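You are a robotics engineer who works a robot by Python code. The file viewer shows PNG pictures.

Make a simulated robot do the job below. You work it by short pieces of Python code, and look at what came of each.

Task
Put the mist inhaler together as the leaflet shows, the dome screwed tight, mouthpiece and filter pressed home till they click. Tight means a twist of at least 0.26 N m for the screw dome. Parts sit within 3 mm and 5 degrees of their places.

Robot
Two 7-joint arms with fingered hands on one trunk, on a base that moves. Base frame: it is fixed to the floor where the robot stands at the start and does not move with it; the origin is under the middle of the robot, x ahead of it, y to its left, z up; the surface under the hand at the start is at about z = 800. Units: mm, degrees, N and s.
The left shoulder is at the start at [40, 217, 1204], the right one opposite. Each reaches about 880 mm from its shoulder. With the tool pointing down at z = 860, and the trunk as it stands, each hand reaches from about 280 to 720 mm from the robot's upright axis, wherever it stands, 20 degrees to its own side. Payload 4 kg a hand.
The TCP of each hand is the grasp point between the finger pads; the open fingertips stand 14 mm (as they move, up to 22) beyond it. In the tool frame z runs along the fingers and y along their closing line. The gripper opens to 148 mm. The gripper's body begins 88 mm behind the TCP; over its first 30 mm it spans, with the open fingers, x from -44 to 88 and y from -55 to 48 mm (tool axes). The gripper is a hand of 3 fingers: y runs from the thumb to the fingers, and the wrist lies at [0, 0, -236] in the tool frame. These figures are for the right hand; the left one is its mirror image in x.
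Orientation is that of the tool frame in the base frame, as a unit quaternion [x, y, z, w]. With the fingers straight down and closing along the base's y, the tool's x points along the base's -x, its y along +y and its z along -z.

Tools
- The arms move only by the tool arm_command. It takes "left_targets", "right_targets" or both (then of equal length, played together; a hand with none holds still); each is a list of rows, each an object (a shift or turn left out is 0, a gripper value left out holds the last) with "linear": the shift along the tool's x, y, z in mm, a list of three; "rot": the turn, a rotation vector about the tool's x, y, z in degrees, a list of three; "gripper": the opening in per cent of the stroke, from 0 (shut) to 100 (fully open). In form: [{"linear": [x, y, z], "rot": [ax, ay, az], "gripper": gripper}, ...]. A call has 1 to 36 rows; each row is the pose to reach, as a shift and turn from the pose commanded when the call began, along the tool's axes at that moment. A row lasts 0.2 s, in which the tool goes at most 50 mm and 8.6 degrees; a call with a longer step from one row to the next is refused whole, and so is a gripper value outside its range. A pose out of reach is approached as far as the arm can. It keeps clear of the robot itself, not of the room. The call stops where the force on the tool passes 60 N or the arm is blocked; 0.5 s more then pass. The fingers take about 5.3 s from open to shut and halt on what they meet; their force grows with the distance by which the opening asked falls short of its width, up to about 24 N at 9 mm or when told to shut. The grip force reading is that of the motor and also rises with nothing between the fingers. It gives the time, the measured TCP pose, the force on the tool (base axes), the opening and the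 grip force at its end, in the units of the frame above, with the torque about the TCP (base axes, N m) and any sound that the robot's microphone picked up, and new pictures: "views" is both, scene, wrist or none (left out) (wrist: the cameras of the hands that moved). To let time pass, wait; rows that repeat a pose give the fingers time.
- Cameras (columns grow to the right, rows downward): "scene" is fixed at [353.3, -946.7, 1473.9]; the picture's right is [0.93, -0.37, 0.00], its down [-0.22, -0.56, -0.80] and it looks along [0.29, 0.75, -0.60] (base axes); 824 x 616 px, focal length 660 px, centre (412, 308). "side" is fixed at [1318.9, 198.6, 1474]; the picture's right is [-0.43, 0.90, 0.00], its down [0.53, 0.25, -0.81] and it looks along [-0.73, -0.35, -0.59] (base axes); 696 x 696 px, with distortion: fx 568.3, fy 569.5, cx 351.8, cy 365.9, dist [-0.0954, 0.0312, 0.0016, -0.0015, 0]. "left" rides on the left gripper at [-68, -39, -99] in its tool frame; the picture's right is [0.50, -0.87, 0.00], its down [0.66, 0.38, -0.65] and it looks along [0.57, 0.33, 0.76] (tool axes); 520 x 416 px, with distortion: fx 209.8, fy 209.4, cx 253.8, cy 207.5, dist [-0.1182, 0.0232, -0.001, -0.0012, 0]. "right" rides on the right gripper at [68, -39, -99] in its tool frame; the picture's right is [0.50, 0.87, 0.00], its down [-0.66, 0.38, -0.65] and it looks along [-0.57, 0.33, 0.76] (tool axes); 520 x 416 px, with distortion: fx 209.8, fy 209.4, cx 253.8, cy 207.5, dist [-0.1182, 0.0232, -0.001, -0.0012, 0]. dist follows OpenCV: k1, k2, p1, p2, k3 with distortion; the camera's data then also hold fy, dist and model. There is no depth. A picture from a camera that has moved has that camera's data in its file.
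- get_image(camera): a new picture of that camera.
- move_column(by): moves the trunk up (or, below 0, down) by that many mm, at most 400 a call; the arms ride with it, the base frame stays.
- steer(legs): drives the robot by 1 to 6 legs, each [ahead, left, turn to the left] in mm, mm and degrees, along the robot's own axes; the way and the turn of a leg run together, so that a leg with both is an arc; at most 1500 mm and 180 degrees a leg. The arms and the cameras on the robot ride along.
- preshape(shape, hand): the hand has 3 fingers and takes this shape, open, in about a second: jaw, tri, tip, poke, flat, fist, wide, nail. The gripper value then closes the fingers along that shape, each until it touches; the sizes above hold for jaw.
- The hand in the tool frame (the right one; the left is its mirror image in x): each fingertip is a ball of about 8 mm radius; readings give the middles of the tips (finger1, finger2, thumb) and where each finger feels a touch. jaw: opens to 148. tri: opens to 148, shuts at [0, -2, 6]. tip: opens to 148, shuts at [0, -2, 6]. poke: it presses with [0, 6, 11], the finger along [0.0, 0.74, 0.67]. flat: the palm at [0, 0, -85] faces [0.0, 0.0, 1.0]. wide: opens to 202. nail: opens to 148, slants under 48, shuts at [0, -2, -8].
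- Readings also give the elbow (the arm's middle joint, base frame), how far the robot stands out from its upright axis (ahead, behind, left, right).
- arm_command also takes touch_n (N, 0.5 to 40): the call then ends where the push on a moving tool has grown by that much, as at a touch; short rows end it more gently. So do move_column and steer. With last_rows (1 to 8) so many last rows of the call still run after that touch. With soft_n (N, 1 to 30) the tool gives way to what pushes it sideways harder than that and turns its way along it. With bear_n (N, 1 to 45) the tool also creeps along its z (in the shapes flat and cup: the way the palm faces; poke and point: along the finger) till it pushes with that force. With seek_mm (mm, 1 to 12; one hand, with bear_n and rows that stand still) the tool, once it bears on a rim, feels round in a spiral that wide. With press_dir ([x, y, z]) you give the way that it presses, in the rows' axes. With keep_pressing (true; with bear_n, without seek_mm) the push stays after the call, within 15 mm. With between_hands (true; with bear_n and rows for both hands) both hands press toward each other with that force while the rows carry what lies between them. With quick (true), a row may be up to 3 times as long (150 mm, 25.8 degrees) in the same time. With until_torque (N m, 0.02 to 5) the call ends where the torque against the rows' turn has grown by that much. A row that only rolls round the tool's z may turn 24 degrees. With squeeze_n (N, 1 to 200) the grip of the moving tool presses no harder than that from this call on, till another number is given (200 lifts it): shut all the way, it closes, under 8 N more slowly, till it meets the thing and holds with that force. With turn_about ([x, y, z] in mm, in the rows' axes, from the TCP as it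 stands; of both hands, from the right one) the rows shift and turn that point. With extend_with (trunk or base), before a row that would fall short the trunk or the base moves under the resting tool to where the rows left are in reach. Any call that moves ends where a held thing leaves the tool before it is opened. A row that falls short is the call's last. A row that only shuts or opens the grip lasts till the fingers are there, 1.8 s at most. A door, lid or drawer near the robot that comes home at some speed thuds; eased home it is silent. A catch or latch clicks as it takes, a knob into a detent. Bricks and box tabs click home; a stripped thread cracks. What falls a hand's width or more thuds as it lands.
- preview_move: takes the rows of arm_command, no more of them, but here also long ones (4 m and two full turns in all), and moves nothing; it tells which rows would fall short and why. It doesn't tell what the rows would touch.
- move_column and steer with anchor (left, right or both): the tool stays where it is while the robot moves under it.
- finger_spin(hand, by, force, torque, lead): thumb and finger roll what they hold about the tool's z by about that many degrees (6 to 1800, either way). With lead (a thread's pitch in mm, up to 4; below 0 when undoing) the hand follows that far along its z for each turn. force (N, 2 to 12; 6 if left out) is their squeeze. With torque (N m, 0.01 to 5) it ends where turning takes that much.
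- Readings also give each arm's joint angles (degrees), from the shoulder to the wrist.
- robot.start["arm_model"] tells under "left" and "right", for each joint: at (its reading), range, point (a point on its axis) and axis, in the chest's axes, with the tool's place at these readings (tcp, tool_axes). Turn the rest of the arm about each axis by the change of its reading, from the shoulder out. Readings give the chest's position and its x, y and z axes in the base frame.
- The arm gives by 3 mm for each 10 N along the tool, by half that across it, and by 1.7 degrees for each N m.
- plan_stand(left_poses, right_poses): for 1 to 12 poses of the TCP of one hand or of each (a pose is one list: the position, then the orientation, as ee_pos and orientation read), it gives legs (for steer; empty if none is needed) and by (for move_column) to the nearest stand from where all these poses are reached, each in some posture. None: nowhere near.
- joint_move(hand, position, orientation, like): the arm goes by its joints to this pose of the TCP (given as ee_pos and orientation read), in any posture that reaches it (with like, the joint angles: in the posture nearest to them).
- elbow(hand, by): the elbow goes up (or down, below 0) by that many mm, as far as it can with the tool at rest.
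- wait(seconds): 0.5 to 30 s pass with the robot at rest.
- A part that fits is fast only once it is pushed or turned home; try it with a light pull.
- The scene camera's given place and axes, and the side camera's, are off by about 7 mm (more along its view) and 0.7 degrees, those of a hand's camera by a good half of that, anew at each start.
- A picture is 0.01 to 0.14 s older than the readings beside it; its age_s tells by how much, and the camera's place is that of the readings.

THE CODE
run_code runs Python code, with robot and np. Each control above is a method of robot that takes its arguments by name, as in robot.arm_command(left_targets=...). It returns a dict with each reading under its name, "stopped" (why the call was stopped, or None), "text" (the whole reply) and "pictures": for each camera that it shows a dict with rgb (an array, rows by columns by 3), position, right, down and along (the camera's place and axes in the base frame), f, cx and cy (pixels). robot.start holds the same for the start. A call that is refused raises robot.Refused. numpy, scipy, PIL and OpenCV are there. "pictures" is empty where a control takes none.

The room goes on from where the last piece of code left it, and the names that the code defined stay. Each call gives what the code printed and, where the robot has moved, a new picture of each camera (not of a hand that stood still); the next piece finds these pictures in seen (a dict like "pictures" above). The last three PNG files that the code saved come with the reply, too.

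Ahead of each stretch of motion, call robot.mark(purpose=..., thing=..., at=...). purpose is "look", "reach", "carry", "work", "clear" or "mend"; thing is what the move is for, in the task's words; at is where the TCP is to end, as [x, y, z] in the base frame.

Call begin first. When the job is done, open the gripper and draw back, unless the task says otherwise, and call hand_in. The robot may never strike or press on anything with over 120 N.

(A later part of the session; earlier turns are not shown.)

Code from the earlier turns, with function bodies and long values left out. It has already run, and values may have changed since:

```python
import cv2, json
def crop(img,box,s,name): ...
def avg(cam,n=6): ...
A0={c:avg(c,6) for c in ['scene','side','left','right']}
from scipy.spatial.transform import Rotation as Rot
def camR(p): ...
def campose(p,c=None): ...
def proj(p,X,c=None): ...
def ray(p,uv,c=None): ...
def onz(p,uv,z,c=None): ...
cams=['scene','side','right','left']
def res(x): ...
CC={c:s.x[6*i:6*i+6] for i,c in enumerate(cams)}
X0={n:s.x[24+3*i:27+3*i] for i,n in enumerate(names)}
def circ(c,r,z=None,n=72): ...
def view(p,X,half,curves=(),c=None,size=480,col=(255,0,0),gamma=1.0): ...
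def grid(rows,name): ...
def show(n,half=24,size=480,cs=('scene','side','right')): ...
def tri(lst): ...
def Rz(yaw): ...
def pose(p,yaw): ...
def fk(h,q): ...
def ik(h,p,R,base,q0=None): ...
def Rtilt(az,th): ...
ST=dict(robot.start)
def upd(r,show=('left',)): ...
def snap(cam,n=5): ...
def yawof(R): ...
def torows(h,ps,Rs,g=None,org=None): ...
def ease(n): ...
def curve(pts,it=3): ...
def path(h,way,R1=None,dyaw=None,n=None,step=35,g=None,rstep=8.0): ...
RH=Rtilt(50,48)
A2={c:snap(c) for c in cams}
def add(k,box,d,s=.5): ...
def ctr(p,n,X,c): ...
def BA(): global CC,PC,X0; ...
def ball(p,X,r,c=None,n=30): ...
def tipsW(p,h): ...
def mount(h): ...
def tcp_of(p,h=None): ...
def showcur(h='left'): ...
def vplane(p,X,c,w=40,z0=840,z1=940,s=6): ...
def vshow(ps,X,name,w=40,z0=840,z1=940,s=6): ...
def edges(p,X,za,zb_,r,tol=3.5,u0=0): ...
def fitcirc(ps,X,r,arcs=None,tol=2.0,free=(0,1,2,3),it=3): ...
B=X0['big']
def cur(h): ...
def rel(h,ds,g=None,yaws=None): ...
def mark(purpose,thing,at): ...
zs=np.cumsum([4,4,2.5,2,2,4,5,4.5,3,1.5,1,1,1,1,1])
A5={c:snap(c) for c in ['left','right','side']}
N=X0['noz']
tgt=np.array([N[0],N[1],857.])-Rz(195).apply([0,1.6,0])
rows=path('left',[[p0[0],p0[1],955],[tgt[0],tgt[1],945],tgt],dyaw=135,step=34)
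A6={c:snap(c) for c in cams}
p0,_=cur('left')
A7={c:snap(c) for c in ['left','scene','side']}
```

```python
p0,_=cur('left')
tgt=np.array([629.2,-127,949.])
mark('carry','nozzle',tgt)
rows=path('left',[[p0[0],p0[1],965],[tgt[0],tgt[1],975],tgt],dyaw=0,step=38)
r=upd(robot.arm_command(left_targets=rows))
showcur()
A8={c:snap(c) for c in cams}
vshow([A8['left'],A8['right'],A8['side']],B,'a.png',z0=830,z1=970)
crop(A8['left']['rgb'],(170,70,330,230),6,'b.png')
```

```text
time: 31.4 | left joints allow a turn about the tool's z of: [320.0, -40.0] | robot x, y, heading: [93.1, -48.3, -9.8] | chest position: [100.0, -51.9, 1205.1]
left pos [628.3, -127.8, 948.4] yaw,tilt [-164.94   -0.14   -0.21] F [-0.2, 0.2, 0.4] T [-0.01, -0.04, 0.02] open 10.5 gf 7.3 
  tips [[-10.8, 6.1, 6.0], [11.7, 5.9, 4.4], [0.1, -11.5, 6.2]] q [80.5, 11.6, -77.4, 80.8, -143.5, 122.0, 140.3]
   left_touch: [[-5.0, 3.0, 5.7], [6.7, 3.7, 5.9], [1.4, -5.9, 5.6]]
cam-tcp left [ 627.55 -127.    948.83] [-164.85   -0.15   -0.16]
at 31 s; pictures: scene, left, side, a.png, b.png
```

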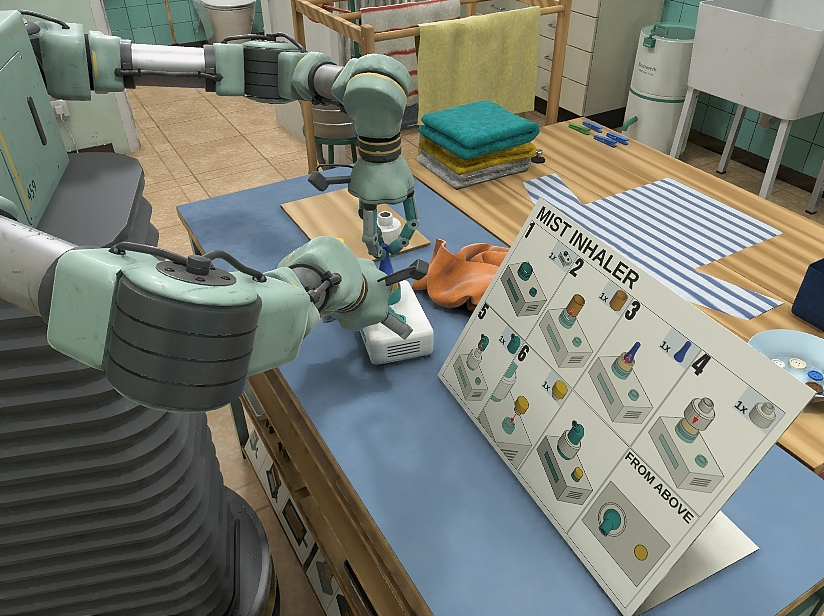

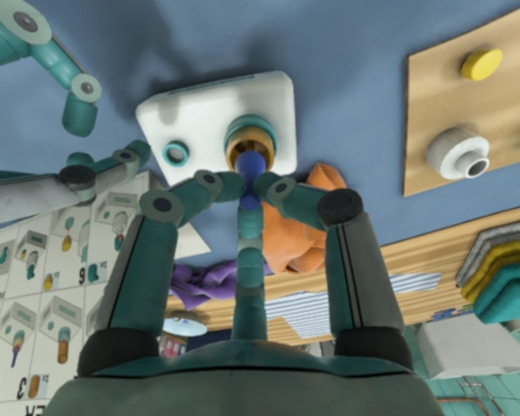

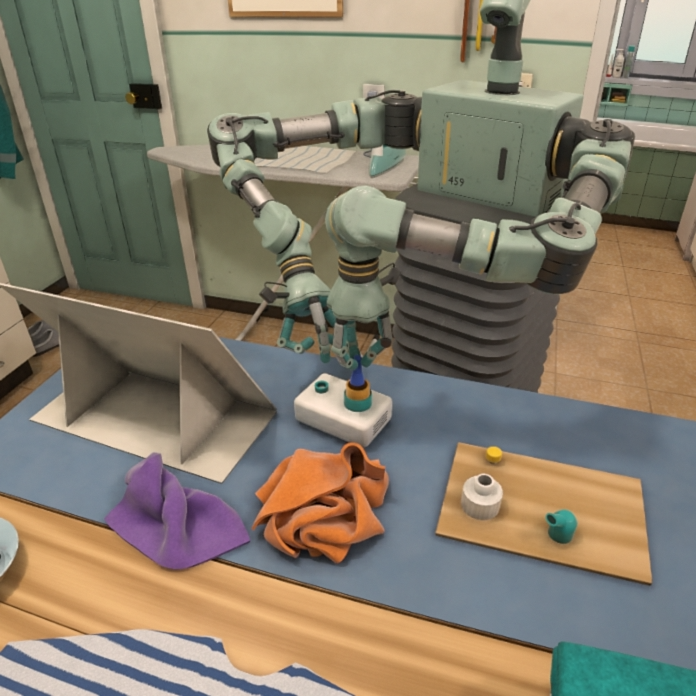

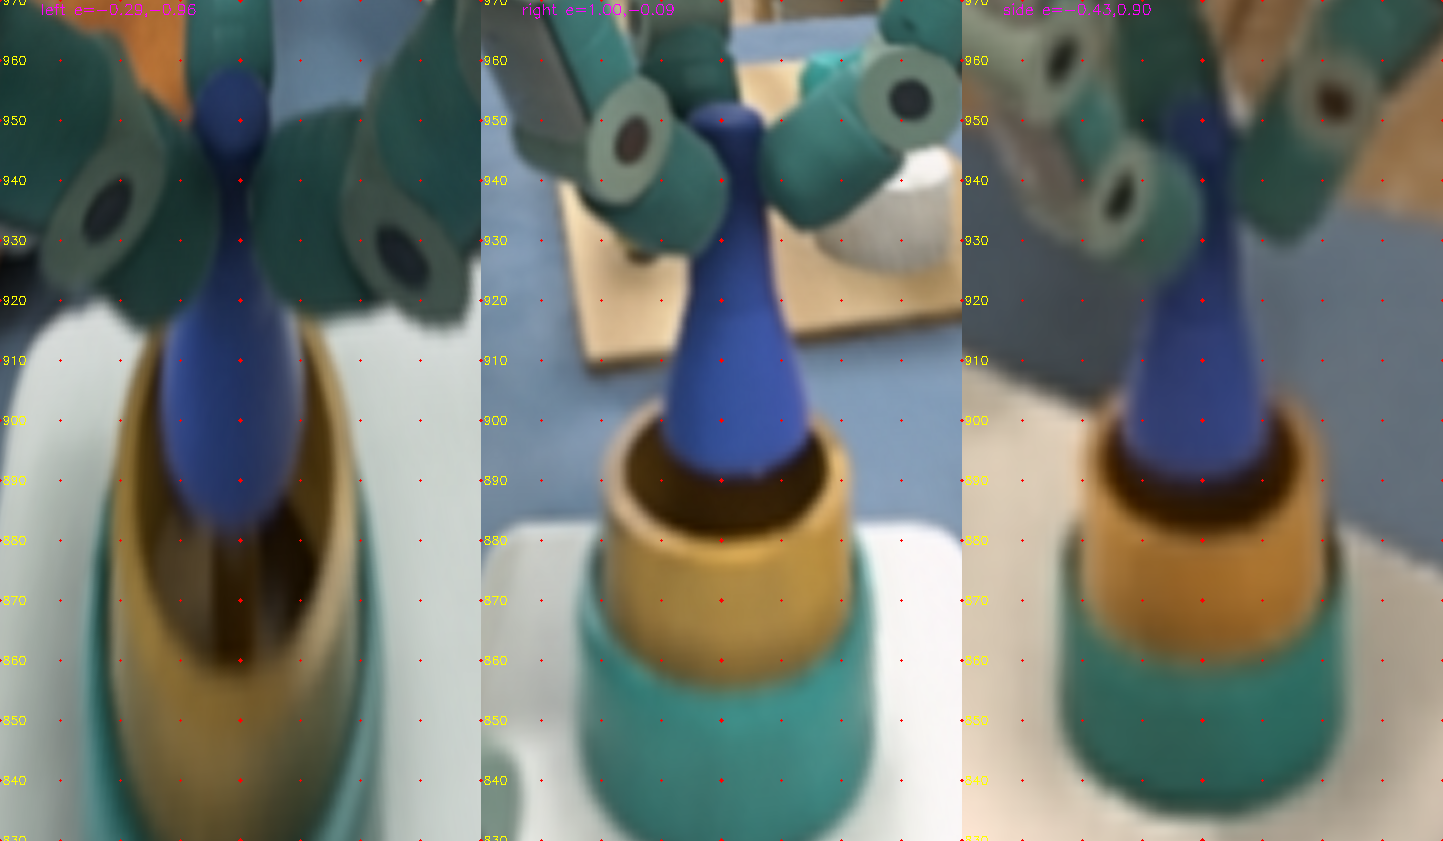

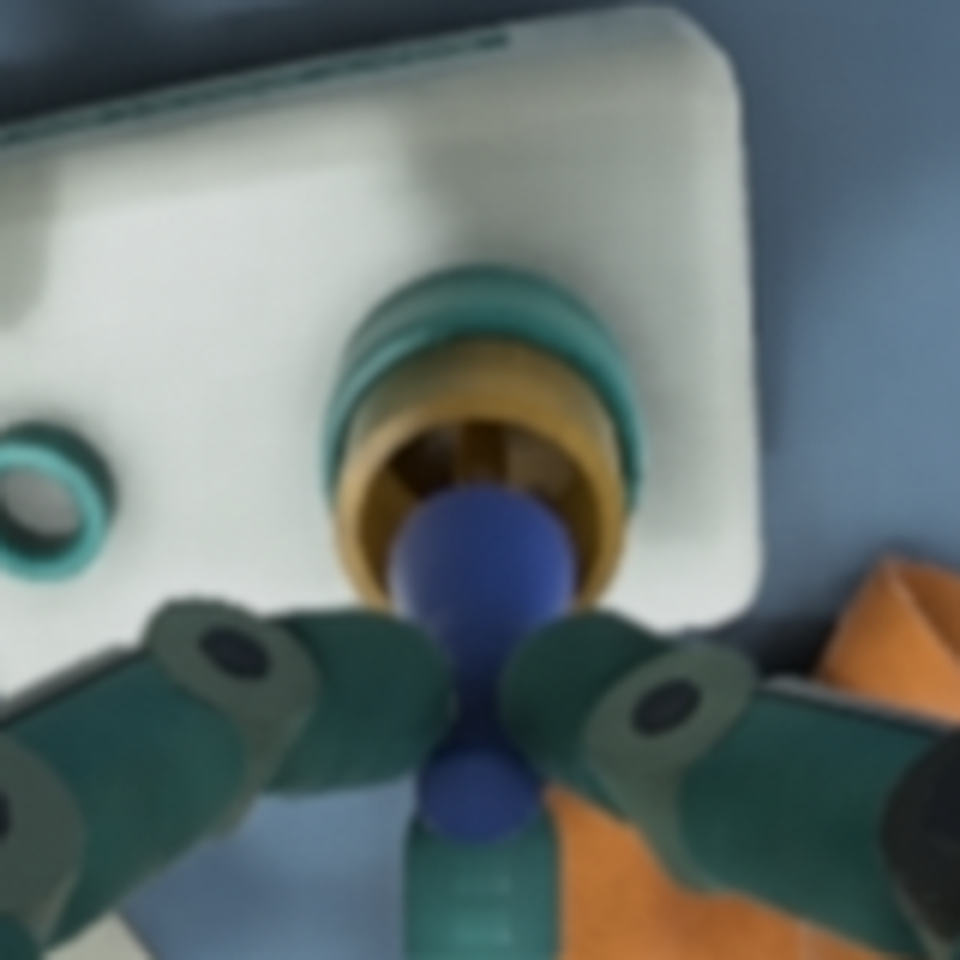

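```python
p0,R0=cur('left')
zs=np.cumsum([5,5,4,3,2,2,3,4,4,3,2,1.5,1,1,1,1,1])
R1=Rot.from_euler('y',1.5,degrees=True)*R0
mark('carry','nozzle',p0+[0,0,-42])
r=upd(robot.arm_command(left_targets=torows('left',[p0+[-.1,.1,-z] for z in zs],[R1]*len(zs),org=(p0,R0)),touch_n=2))
showcur()
A9={c:snap(c) for c in ['left','right','side']}
vshow([A9['left'],A9['right'],A9['side']],B,'a.png',z0=830,z1=950)
```

```text
time: 35.0 | left joints allow a turn about the tool's z of: [320.0, -40.0] | robot x, y, heading: [93.1, -48.3, -9.8] | chest position: [99.9, -52.0, 1205.1]
left pos [629.5, -125.2, 906.8] yaw,tilt [-164.83    1.33    0.4 ] F [-0.1, -0.5, 1.6] T [0.04, -0.01, -0.04] open 11.9 gf 7.7 
  tips [[-9.4, 5.5, 4.5], [11.7, 5.9, 4.4], [0.2, -12.0, 5.1]] q [76.4, 11.0, -78.4, 77.9, -144.2, 118.7, 139.9]
   left_touch: [[-4.7, 2.8, 4.4], [7.6, 3.8, 6.9], [1.1, -6.4, 6.0]]
cam-tcp left [ 628.81 -125.33  906.32] [-164.87    1.29    0.41]
at 35 s; pictures: scene, left, side, a.png
```

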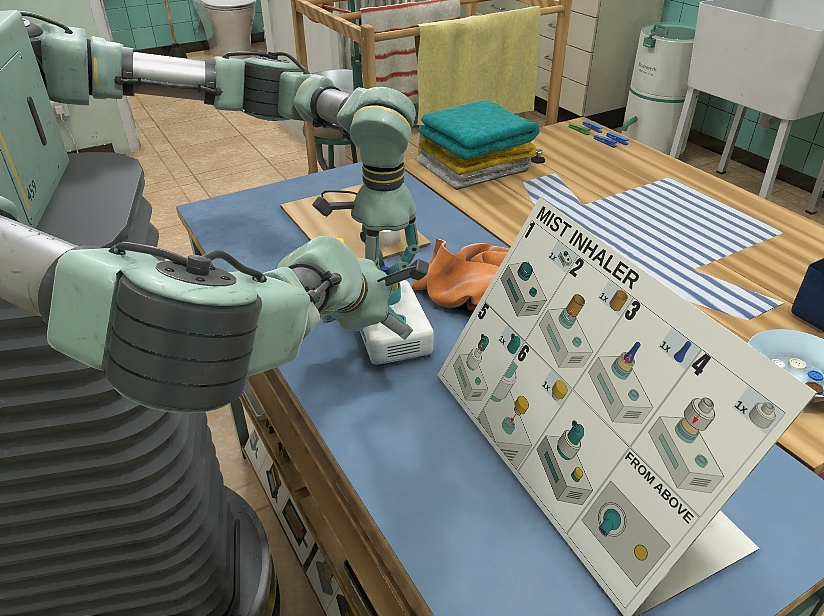

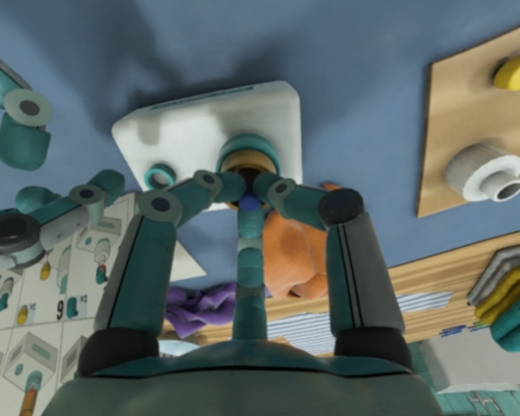

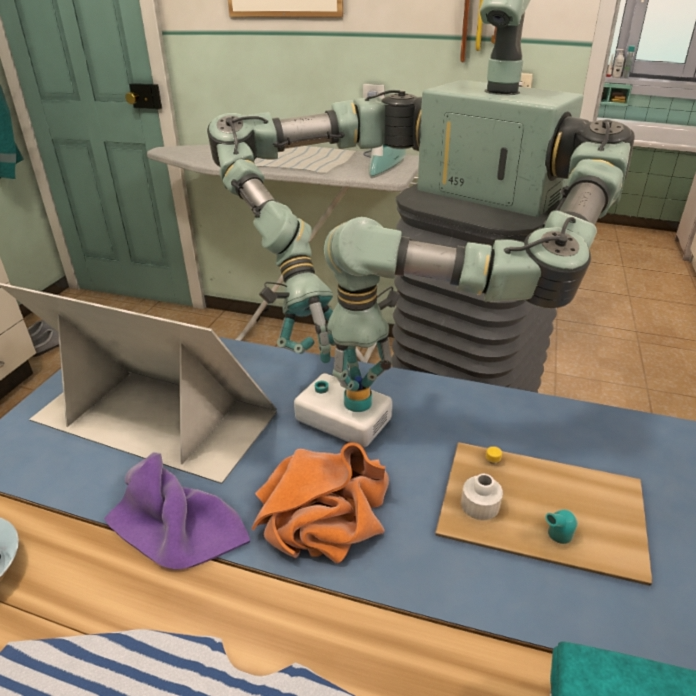

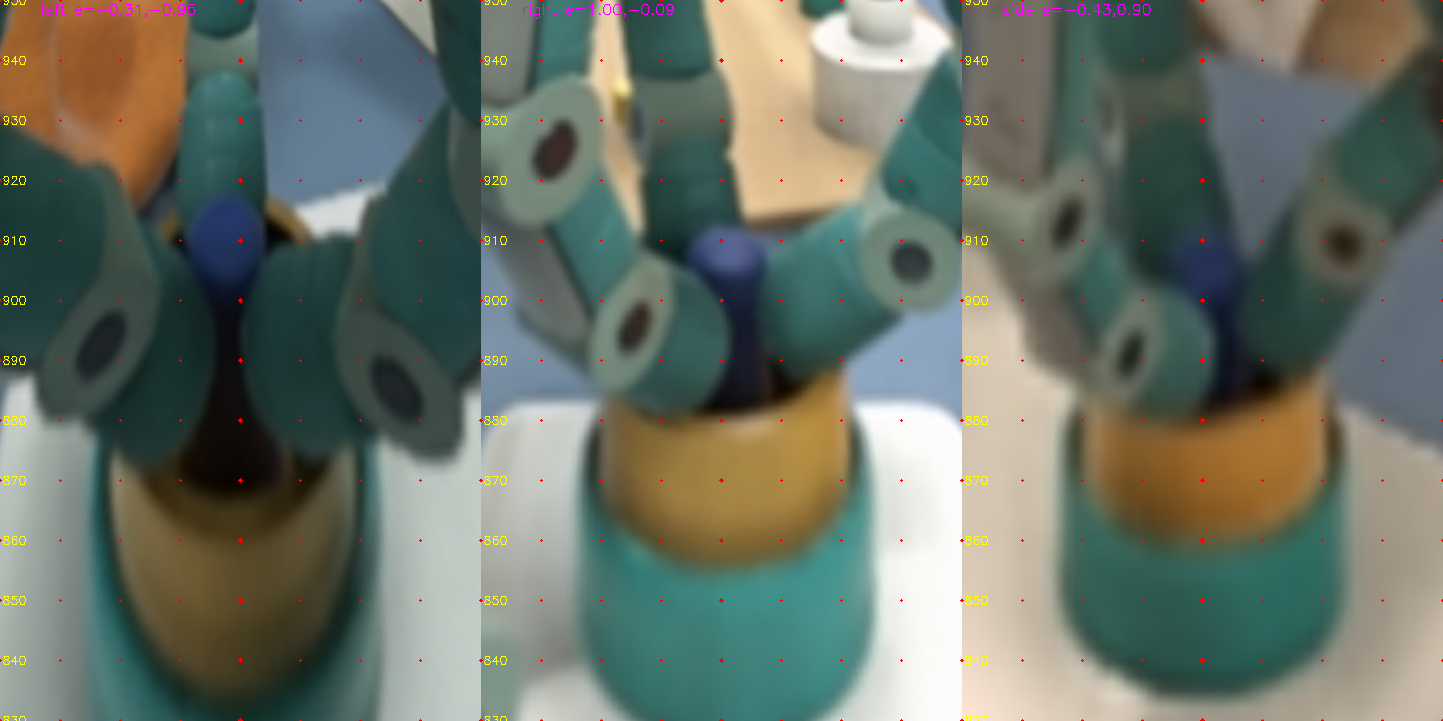

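```python
p0,_=cur('left')
mark('clear','nozzle',p0+[0,0,1.5])
r=upd(robot.arm_command(left_targets=rel('left',[[0,0,1.5]],g=30)))
A10={c:snap(c) for c in ['left','right','side']}
vshow([A10['left'],A10['right'],A10['side']],B,'a.png',z0=830,z1=950)
def topview(p,cen,z,w=100,s=4):
    us=np.arange(-w*s,w*s)/s; U,V=np.meshgrid(us,us)
    Pw=np.c_[cen[0]-V.ravel(),cen[1]-U.ravel(),np.full(U.size,z)]
    q=proj(p,Pw,CC[p['cam']])-.5
    im=cv2.remap(p['rgb'],q[:,0].reshape(U.shape).astype(np.float32),q[:,1].reshape(U.shape).astype(np.float32),cv2.INTER_CUBIC)
    for a in range(-w,w,20):
        for b in range(-w,w,20): cv2.circle(im,(int((a+w)*s),int((b+w)*s)),1,(255,0,0),-1)
        cv2.putText(im,'%d'%(cen[1]-a),(int((a+w)*s)-15,12),0,.4,(255,255,0),1); cv2.putText(im,'%d'%(cen[0]-a),(2,int((a+w)*s)+4),0,.4,(255,255,0),1)
    return im
grid([[topview(A2['right'],(620,-160),854),topview(A8['left'],(620,-160),854)]],'b.png')
```

```text
time: 35.8 | left joints allow a turn about the tool's z of: [320.0, -40.0] | robot x, y, heading: [93.1, -48.3, -9.8] | chest position: [99.7, -52.2, 1205.1]
left pos [628.7, -126.4, 908.1] yaw,tilt [-164.83    1.33    0.4 ] F [-0.5, -1.0, 2.0] T [-0.01, -0.02, 0.01] open 17.7 gf 0.1 
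  tips [[-12.9, 7.8, 4.2], [13.3, 7.6, 4.5], [0.4, -14.1, 4.5]] q [76.6, 10.9, -78.4, 77.7, -144.1, 118.7, 139.8]
   left_touch: [[-13.4, 10.9, 12.6], [15.5, 5.2, 11.7], [5.1, -15.2, 13.0]]
at 36 s; pictures: scene, left, side, a.png, b.png
```

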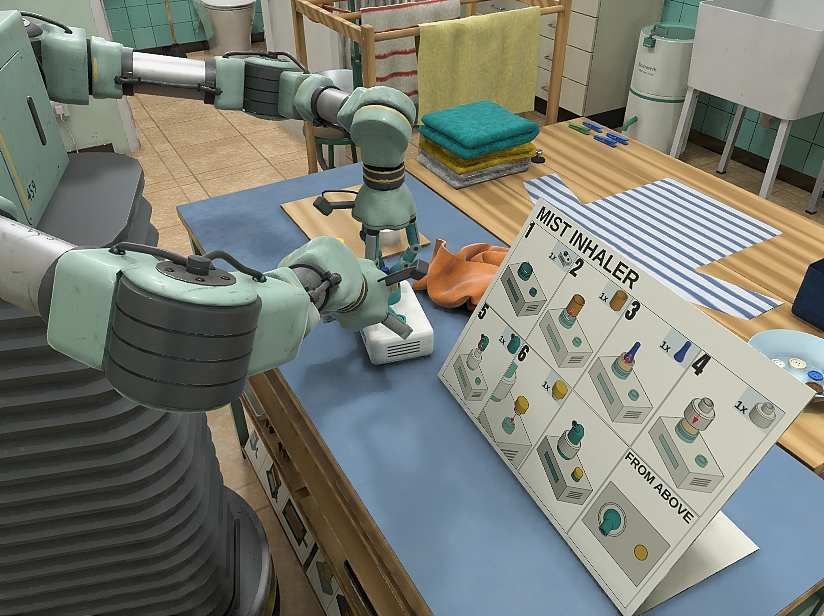

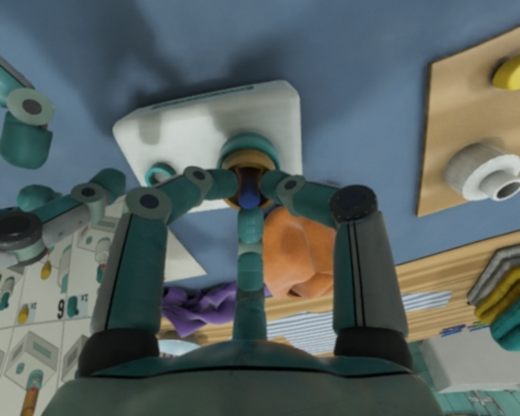

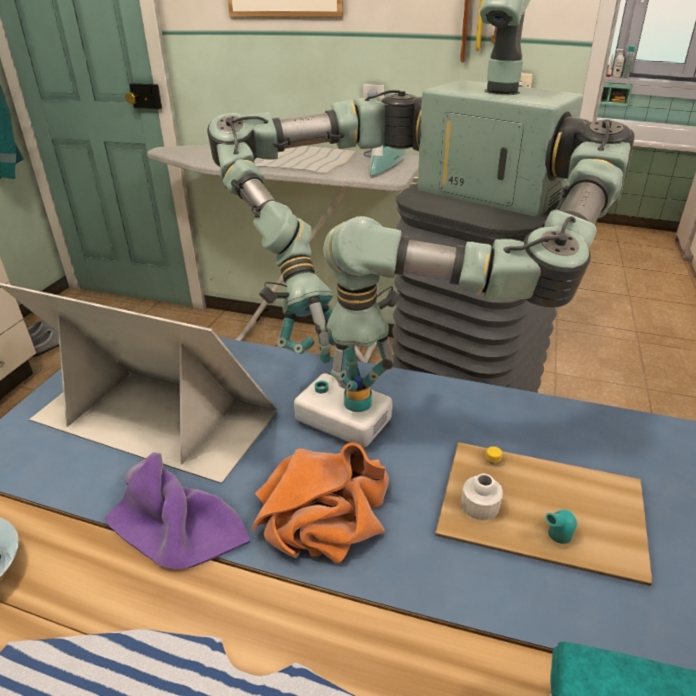

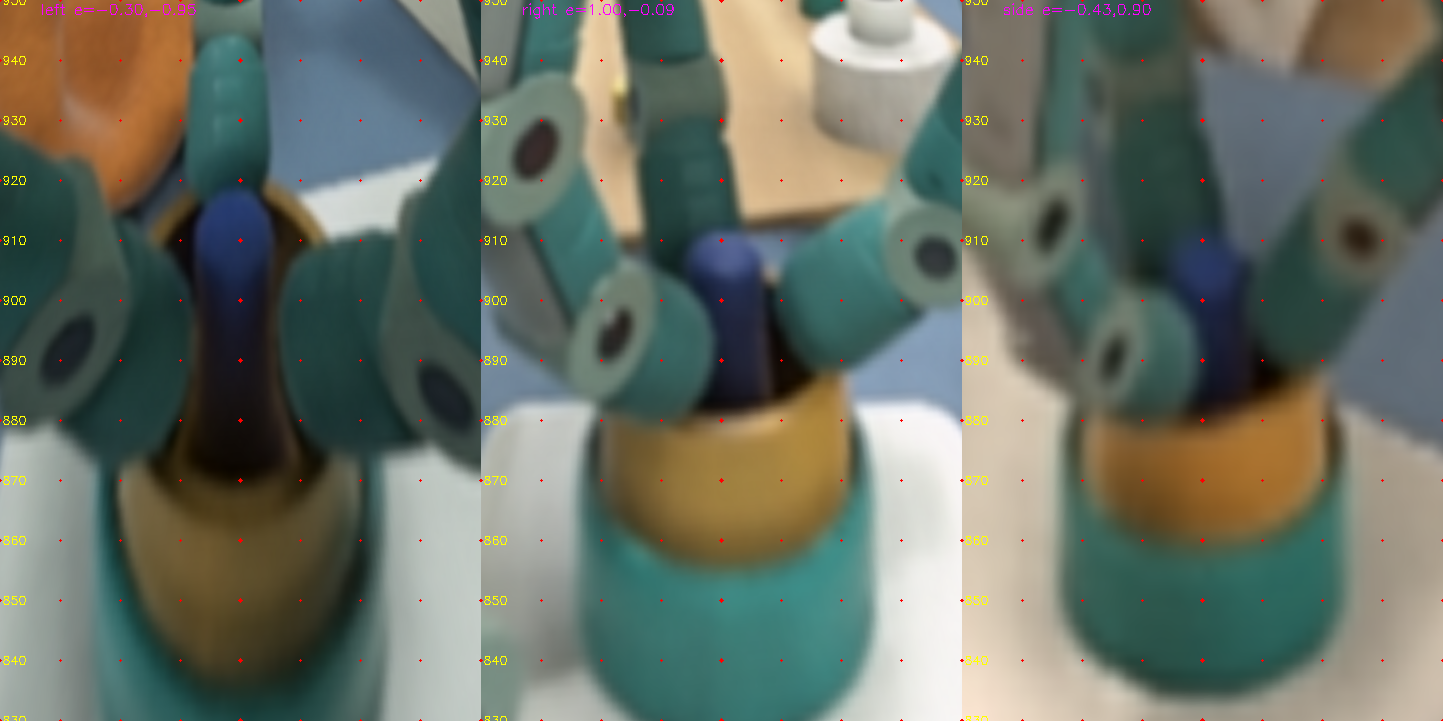

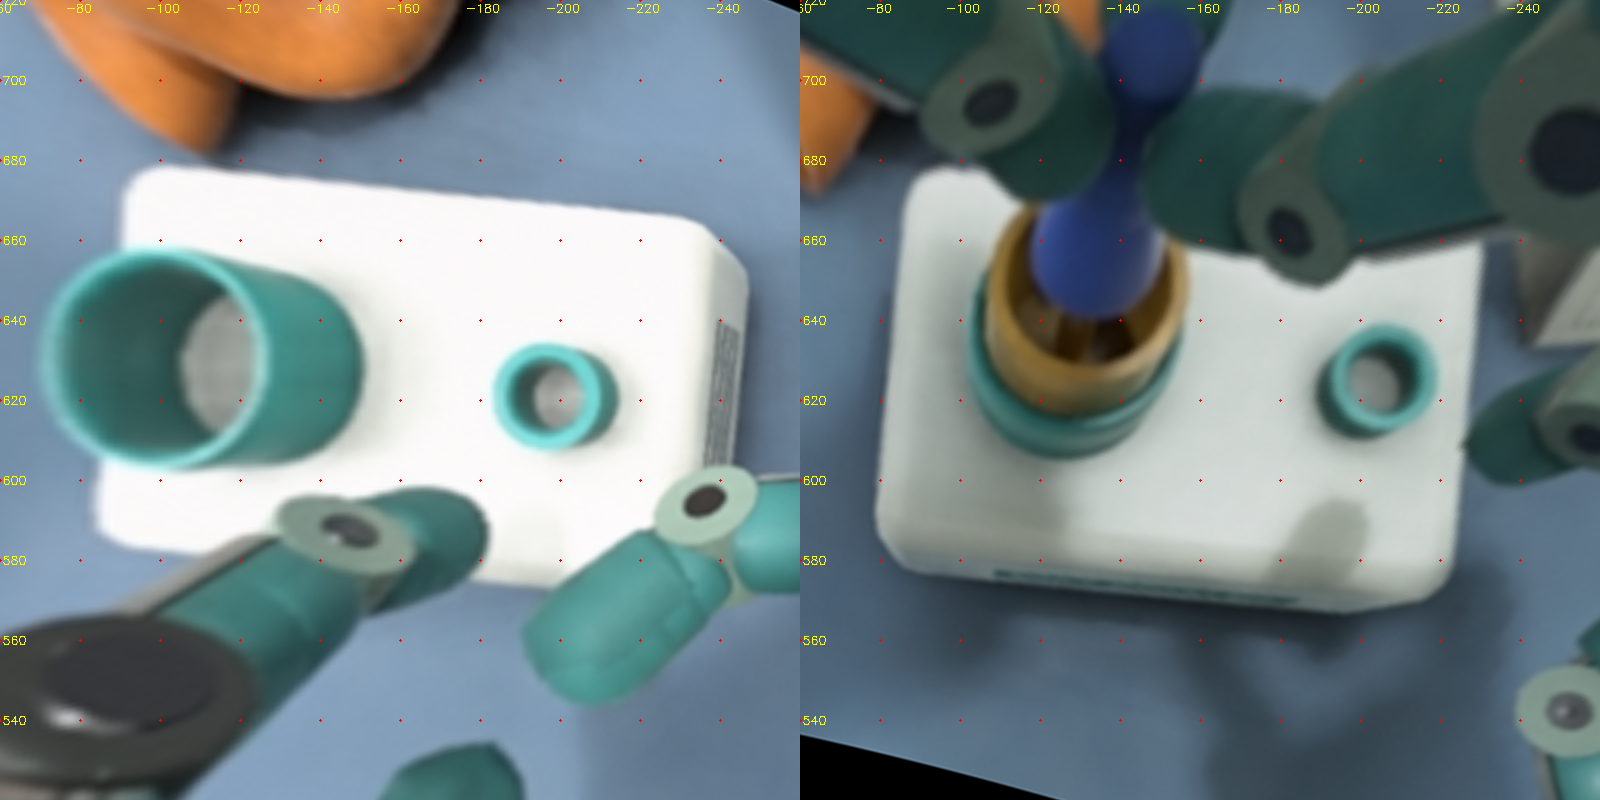

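```python
def joint(p,uv,ang,off=10.5):
    h=p['cam']; T,R=tcp_of(p); t,d=ray(p,uv,CC[h]); t=R.inv().apply(t-T); d=R.inv().apply(d)
    e=np.array([np.cos(np.radians(ang)),np.sin(np.radians(ang)),0]); n=np.array([-e[1],e[0],0]); n*=np.sign(n@t)
    X=t+d*(off-n@t)/(n@d); return np.array([X@e,X[2]])
print('left f1 knuckle',joint(A2['left'],np.array([281,489])/2.5,150),'dip',joint(A2['left'],np.array([406,403])/2.5,150,9.5))
print('left thumb knuckle',joint(A2['left'],np.array([968,484])/2.5,-90,12),'dip',joint(A2['left'],np.array([811,426])/2.5,-90,9.5))
print('right thumb knuckle',joint(A2['right'],np.array([533,540])/2.5,-90,12),'dip',joint(A2['right'],np.array([618,473])/2.5,-90,9.5))
print('right f1 knuckle',joint(A2['right'],np.array([1062,490])/2.5,30),'dip',joint(A2['right'],np.array([840,474])/2.5,30,9.5))
```

```text
left f1 knuckle [ 57.83 -45.95] dip [ 50.55 -14.  ]
left thumb knuckle [ 60.59 -48.38] dip [ 46.18 -18.77]
right thumb knuckle [ 30.6  -42.16] dip [ 15.2  -11.04]
right f1 knuckle [ 65.12 -49.91] dip [ 40.37 -28.51]
at 36 s; pictures: none, as the robot has not moved
```

```python
print('cloth peak',tri([(A2['right'],np.array([415,70])/2.5,CC['right']),(A0['scene'],(443,240.5),CC['scene'])]))
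p0,_=cur('left')
Dm=X0['dome']; tgt=np.array([Dm[0]+1,Dm[1]+.5,833.])
lr=path('left',[[p0[0],p0[1],975],[tgt[0],tgt[1],955],tgt],dyaw=20,step=32)
for i,w in enumerate(lr):
    if i>=1: w['gripper']=82/1.48
presspt=np.array([594,-206,862.])
pH2=presspt+[0,0,5]-RH.apply([0,0,5.5])
rr=path('right',[pH2],R1=RH,n=len(lr))
print(len(lr),robot.preview_move(left_targets=lr,right_targets=rr)['text'])
mark('reach','screw dome',tgt)
r=upd(robot.arm_command(left_targets=lr,right_targets=rr),('left','right'))
showcur()
A11={c:snap(c) for c in cams}
vshow([A11['left'],A11['scene'],A11['side']],Dm,'a.png',w=50,z0=770,z1=890,s=5)
vshow([A11['right'],A11['side']],B,'b.png',z0=820,z1=930)
```

```text
cloth peak [760.23 -56.14 888.28]
14 every row is in reach
left fingertips at the last pose, as now bent (base frame): [[711.0, 105.0, 826.0], [736.0, 123.0, 827.0], [708.0, 135.0, 827.0]]
right fingertips at the last pose, as now bent (base frame): [[584.0, -241.0, 886.0], [560.0, -220.0, 885.0], [595.0, -204.0, 866.0]]
time: 39.9 | left joints allow a turn about the tool's z of: [320.0, -50.0] | right joints allow a turn about the tool's z of: [230.0, -230.0] | robot x, y, heading: [93.1, -48.3, -9.8] | chest position: [99.6, -50.3, 1203.4]
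left pos [717.9, 122.0, 830.3] yaw,tilt [-144.98    0.33   -0.47] F [0.3, 0.4, -0.5] T [0.02, 0.0, -0.02] open 82.1 gf 0.0 
  tips [[-41.2, 23.1, 5.6], [42.0, 24.6, 5.7], [0.1, -49.3, 5.7]] q [67.5, 35.6, -73.2, 71.0, -140.9, 105.0, 135.0]
right pos [591.9, -207.6, 870.2] yaw,tilt [150.55 -28.79  40.28] F [-0.1, -0.4, 0.6] T [-0.01, -0.02, -0.02] open 0.0 gf 0.1 
  tips [[16.1, 8.4, -33.4], [-16.0, 9.6, -31.9], [0.3, 0.1, 5.5]] q [81.7, 43.6, -112.9, 110.5, -140.1, 23.4, 27.7]
cam-tcp left [717.54 121.3  830.36] [-144.98    0.29   -0.45]
at 40 s; pictures: scene, right, left, side, a.png, b.png
```

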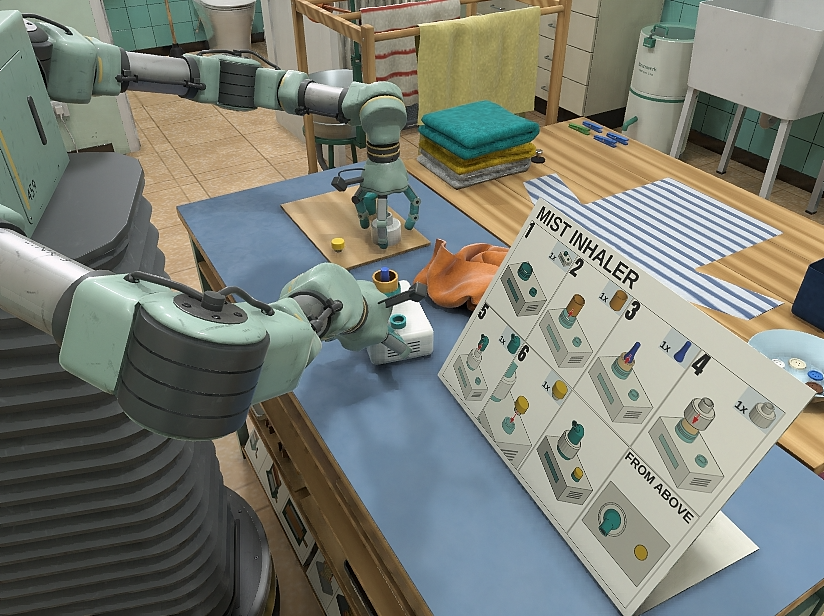

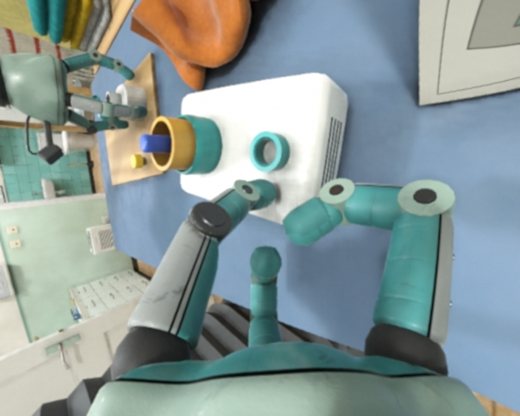

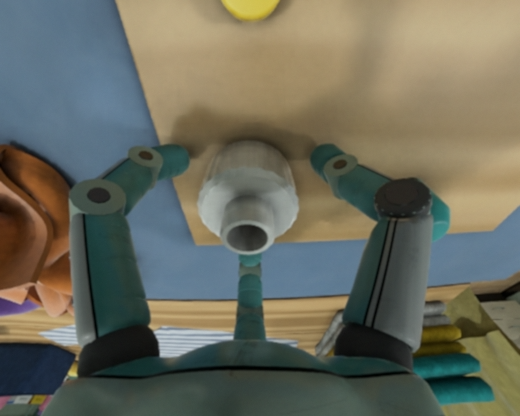

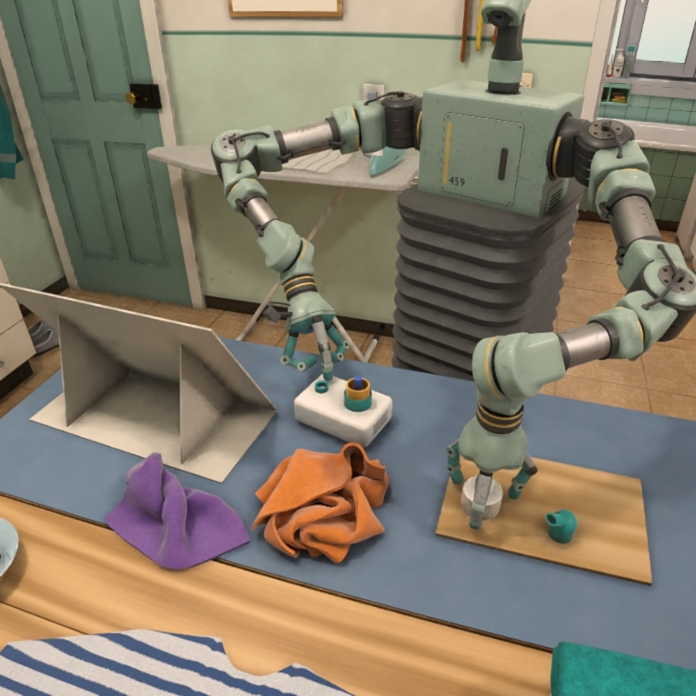

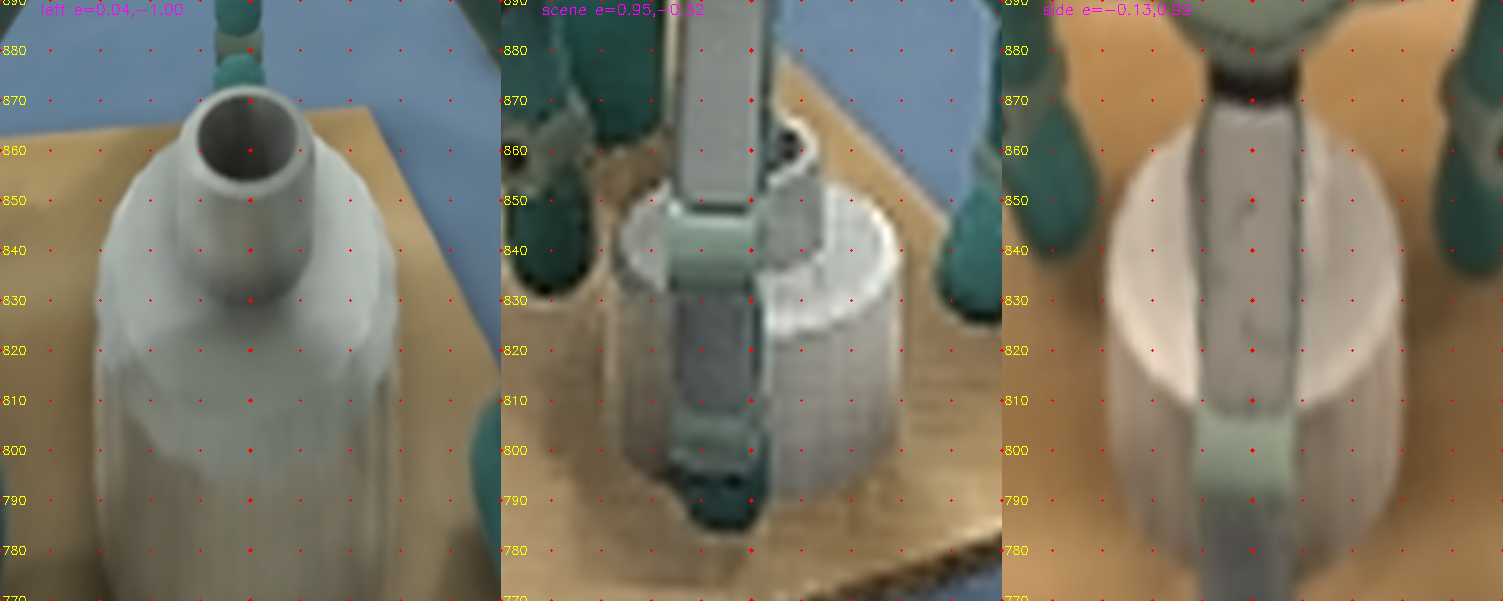

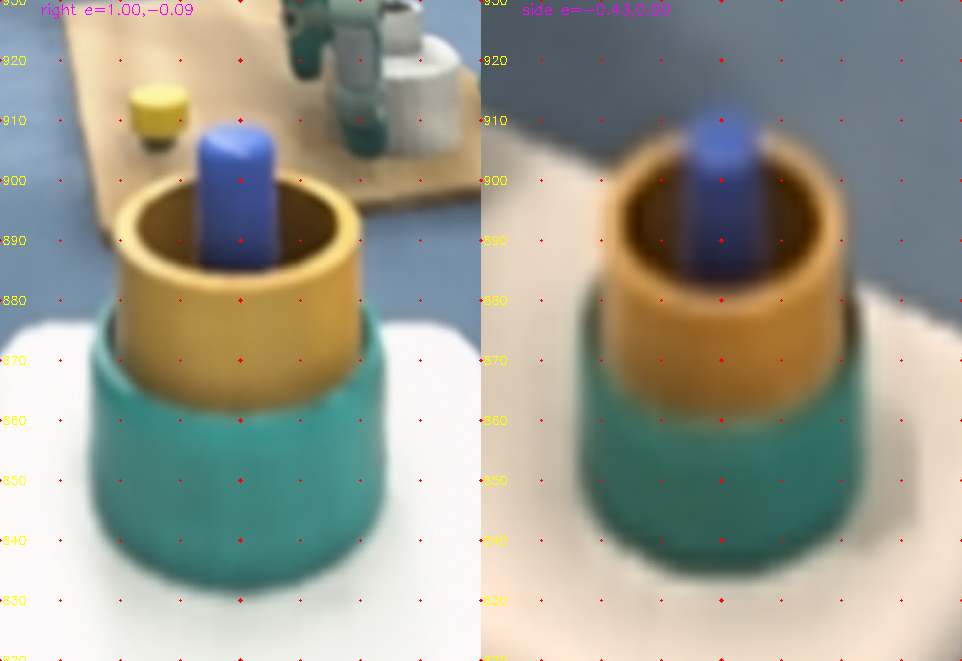

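```python
p0,_=cur('left')
mark('reach','screw dome',p0)
r=upd(robot.arm_command(left_targets=[{'gripper':0}],squeeze_n=18))
pr,Rr=cur('right')
dn=[float(v) for v in Rr.inv().apply([0,0,-1])]
mark('work','inhaler base',pr+[0,0,-5])
r=upd(robot.arm_command(right_targets=[{'linear':[0,0,0]}]*5,bear_n=12,press_dir=dn,keep_pressing=True),('left','right'))
A12={c:snap(c) for c in cams}
vshow([A12['left'],A12['scene'],A12['side']],Dm,'a.png',w=50,z0=770,z1=890,s=5)
crop(A12['right']['rgb'],(110,50,370,258),5,'b.png')
def baseshift(p,ref=A0['side']):
    o=[]
    for box in[(290,398,312,424),(355,425,380,450)]:
        a=cv2.cvtColor(ref['rgb'][box[1]:box[3],box[0]:box[2]],cv2.COLOR_RGB2GRAY).astype(np.float32); b=cv2.cvtColor(p['rgb'],cv2.COLOR_RGB2GRAY).astype(np.float32)
        W=np.float32([[1,0,box[0]],[0,1,box[1]]]); _,W=cv2.findTransformECC(a,b,W,cv2.MOTION_TRANSLATION,(3,100,1e-6),None,1); o.append(W[:,2]-box[:2])
    return np.array(o)
print('base shift px',baseshift(A12['side']))
```

```text
time: 41.6 | left joints allow a turn about the tool's z of: [320.0, -50.0] | robot x, y, heading: [93.1, -48.3, -9.8] | chest position: [99.7, -50.3, 1203.4]
left pos [718.0, 121.8, 830.3] yaw,tilt [-144.98    0.26   -0.32] F [-0.1, -0.5, -0.5] T [0.01, -0.01, 0.0] open 51.9 gf 18.3 
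  tips [[-29.0, 16.9, 6.0], [29.5, 18.1, 4.5], [0.5, -31.8, 5.0]] q [67.5, 35.6, -73.3, 71.0, -140.9, 105.0, 135.0]
   left_mean force: [0.17, 0.12, 0.21]
   left_touch: [[-24.9, 14.7, 5.8], [25.9, 15.3, 4.8], [0.8, -27.1, 6.8]]
time: 43.1 | right joints allow a turn about the tool's z of: [230.0, -230.0] | robot x, y, heading: [93.1, -48.4, -9.8] | chest position: [98.0, -51.2, 1205.9]
left pos [717.4, 120.1, 830.8] yaw,tilt [-144.98    0.26   -0.32] F [0.1, 0.8, -0.2] T [0.02, -0.01, -0.02] open 51.9 gf 18.3 
  tips [[-29.0, 16.9, 6.0], [29.5, 18.1, 4.5], [0.5, -31.8, 5.0]] q [67.5, 35.5, -73.3, 70.7, -140.9, 105.0, 134.9]
   left_mean force: [-0.04, -0.03, 0.04]
   left_touch: [[-25.0, 14.9, 6.5], [26.3, 15.0, 5.5], [1.0, -27.0, 4.7]]
right pos [591.3, -208.0, 865.5] yaw,tilt [151.18 -29.16  41.01] F [-1.9, -4.1, 14.1] T [0.08, -0.06, -0.04] open 0.0 gf 0.0 
  tips [[16.1, 8.4, -33.4], [-16.0, 9.6, -31.9], [-0.3, -1.3, 5.9]] q [80.0, 43.7, -112.0, 109.6, -140.8, 22.6, 27.4]
   right_mean force: [-1.35, -2.76, 8.85]
   right_still pressing with: 12
   right_touch: [-, -, [-1.0, -0.4, 14.9]]
base shift px [[0.07 0.1 ]
 [0.08 0.03]]
at 43 s; pictures: scene, right, left, side, a.png, b.png
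```

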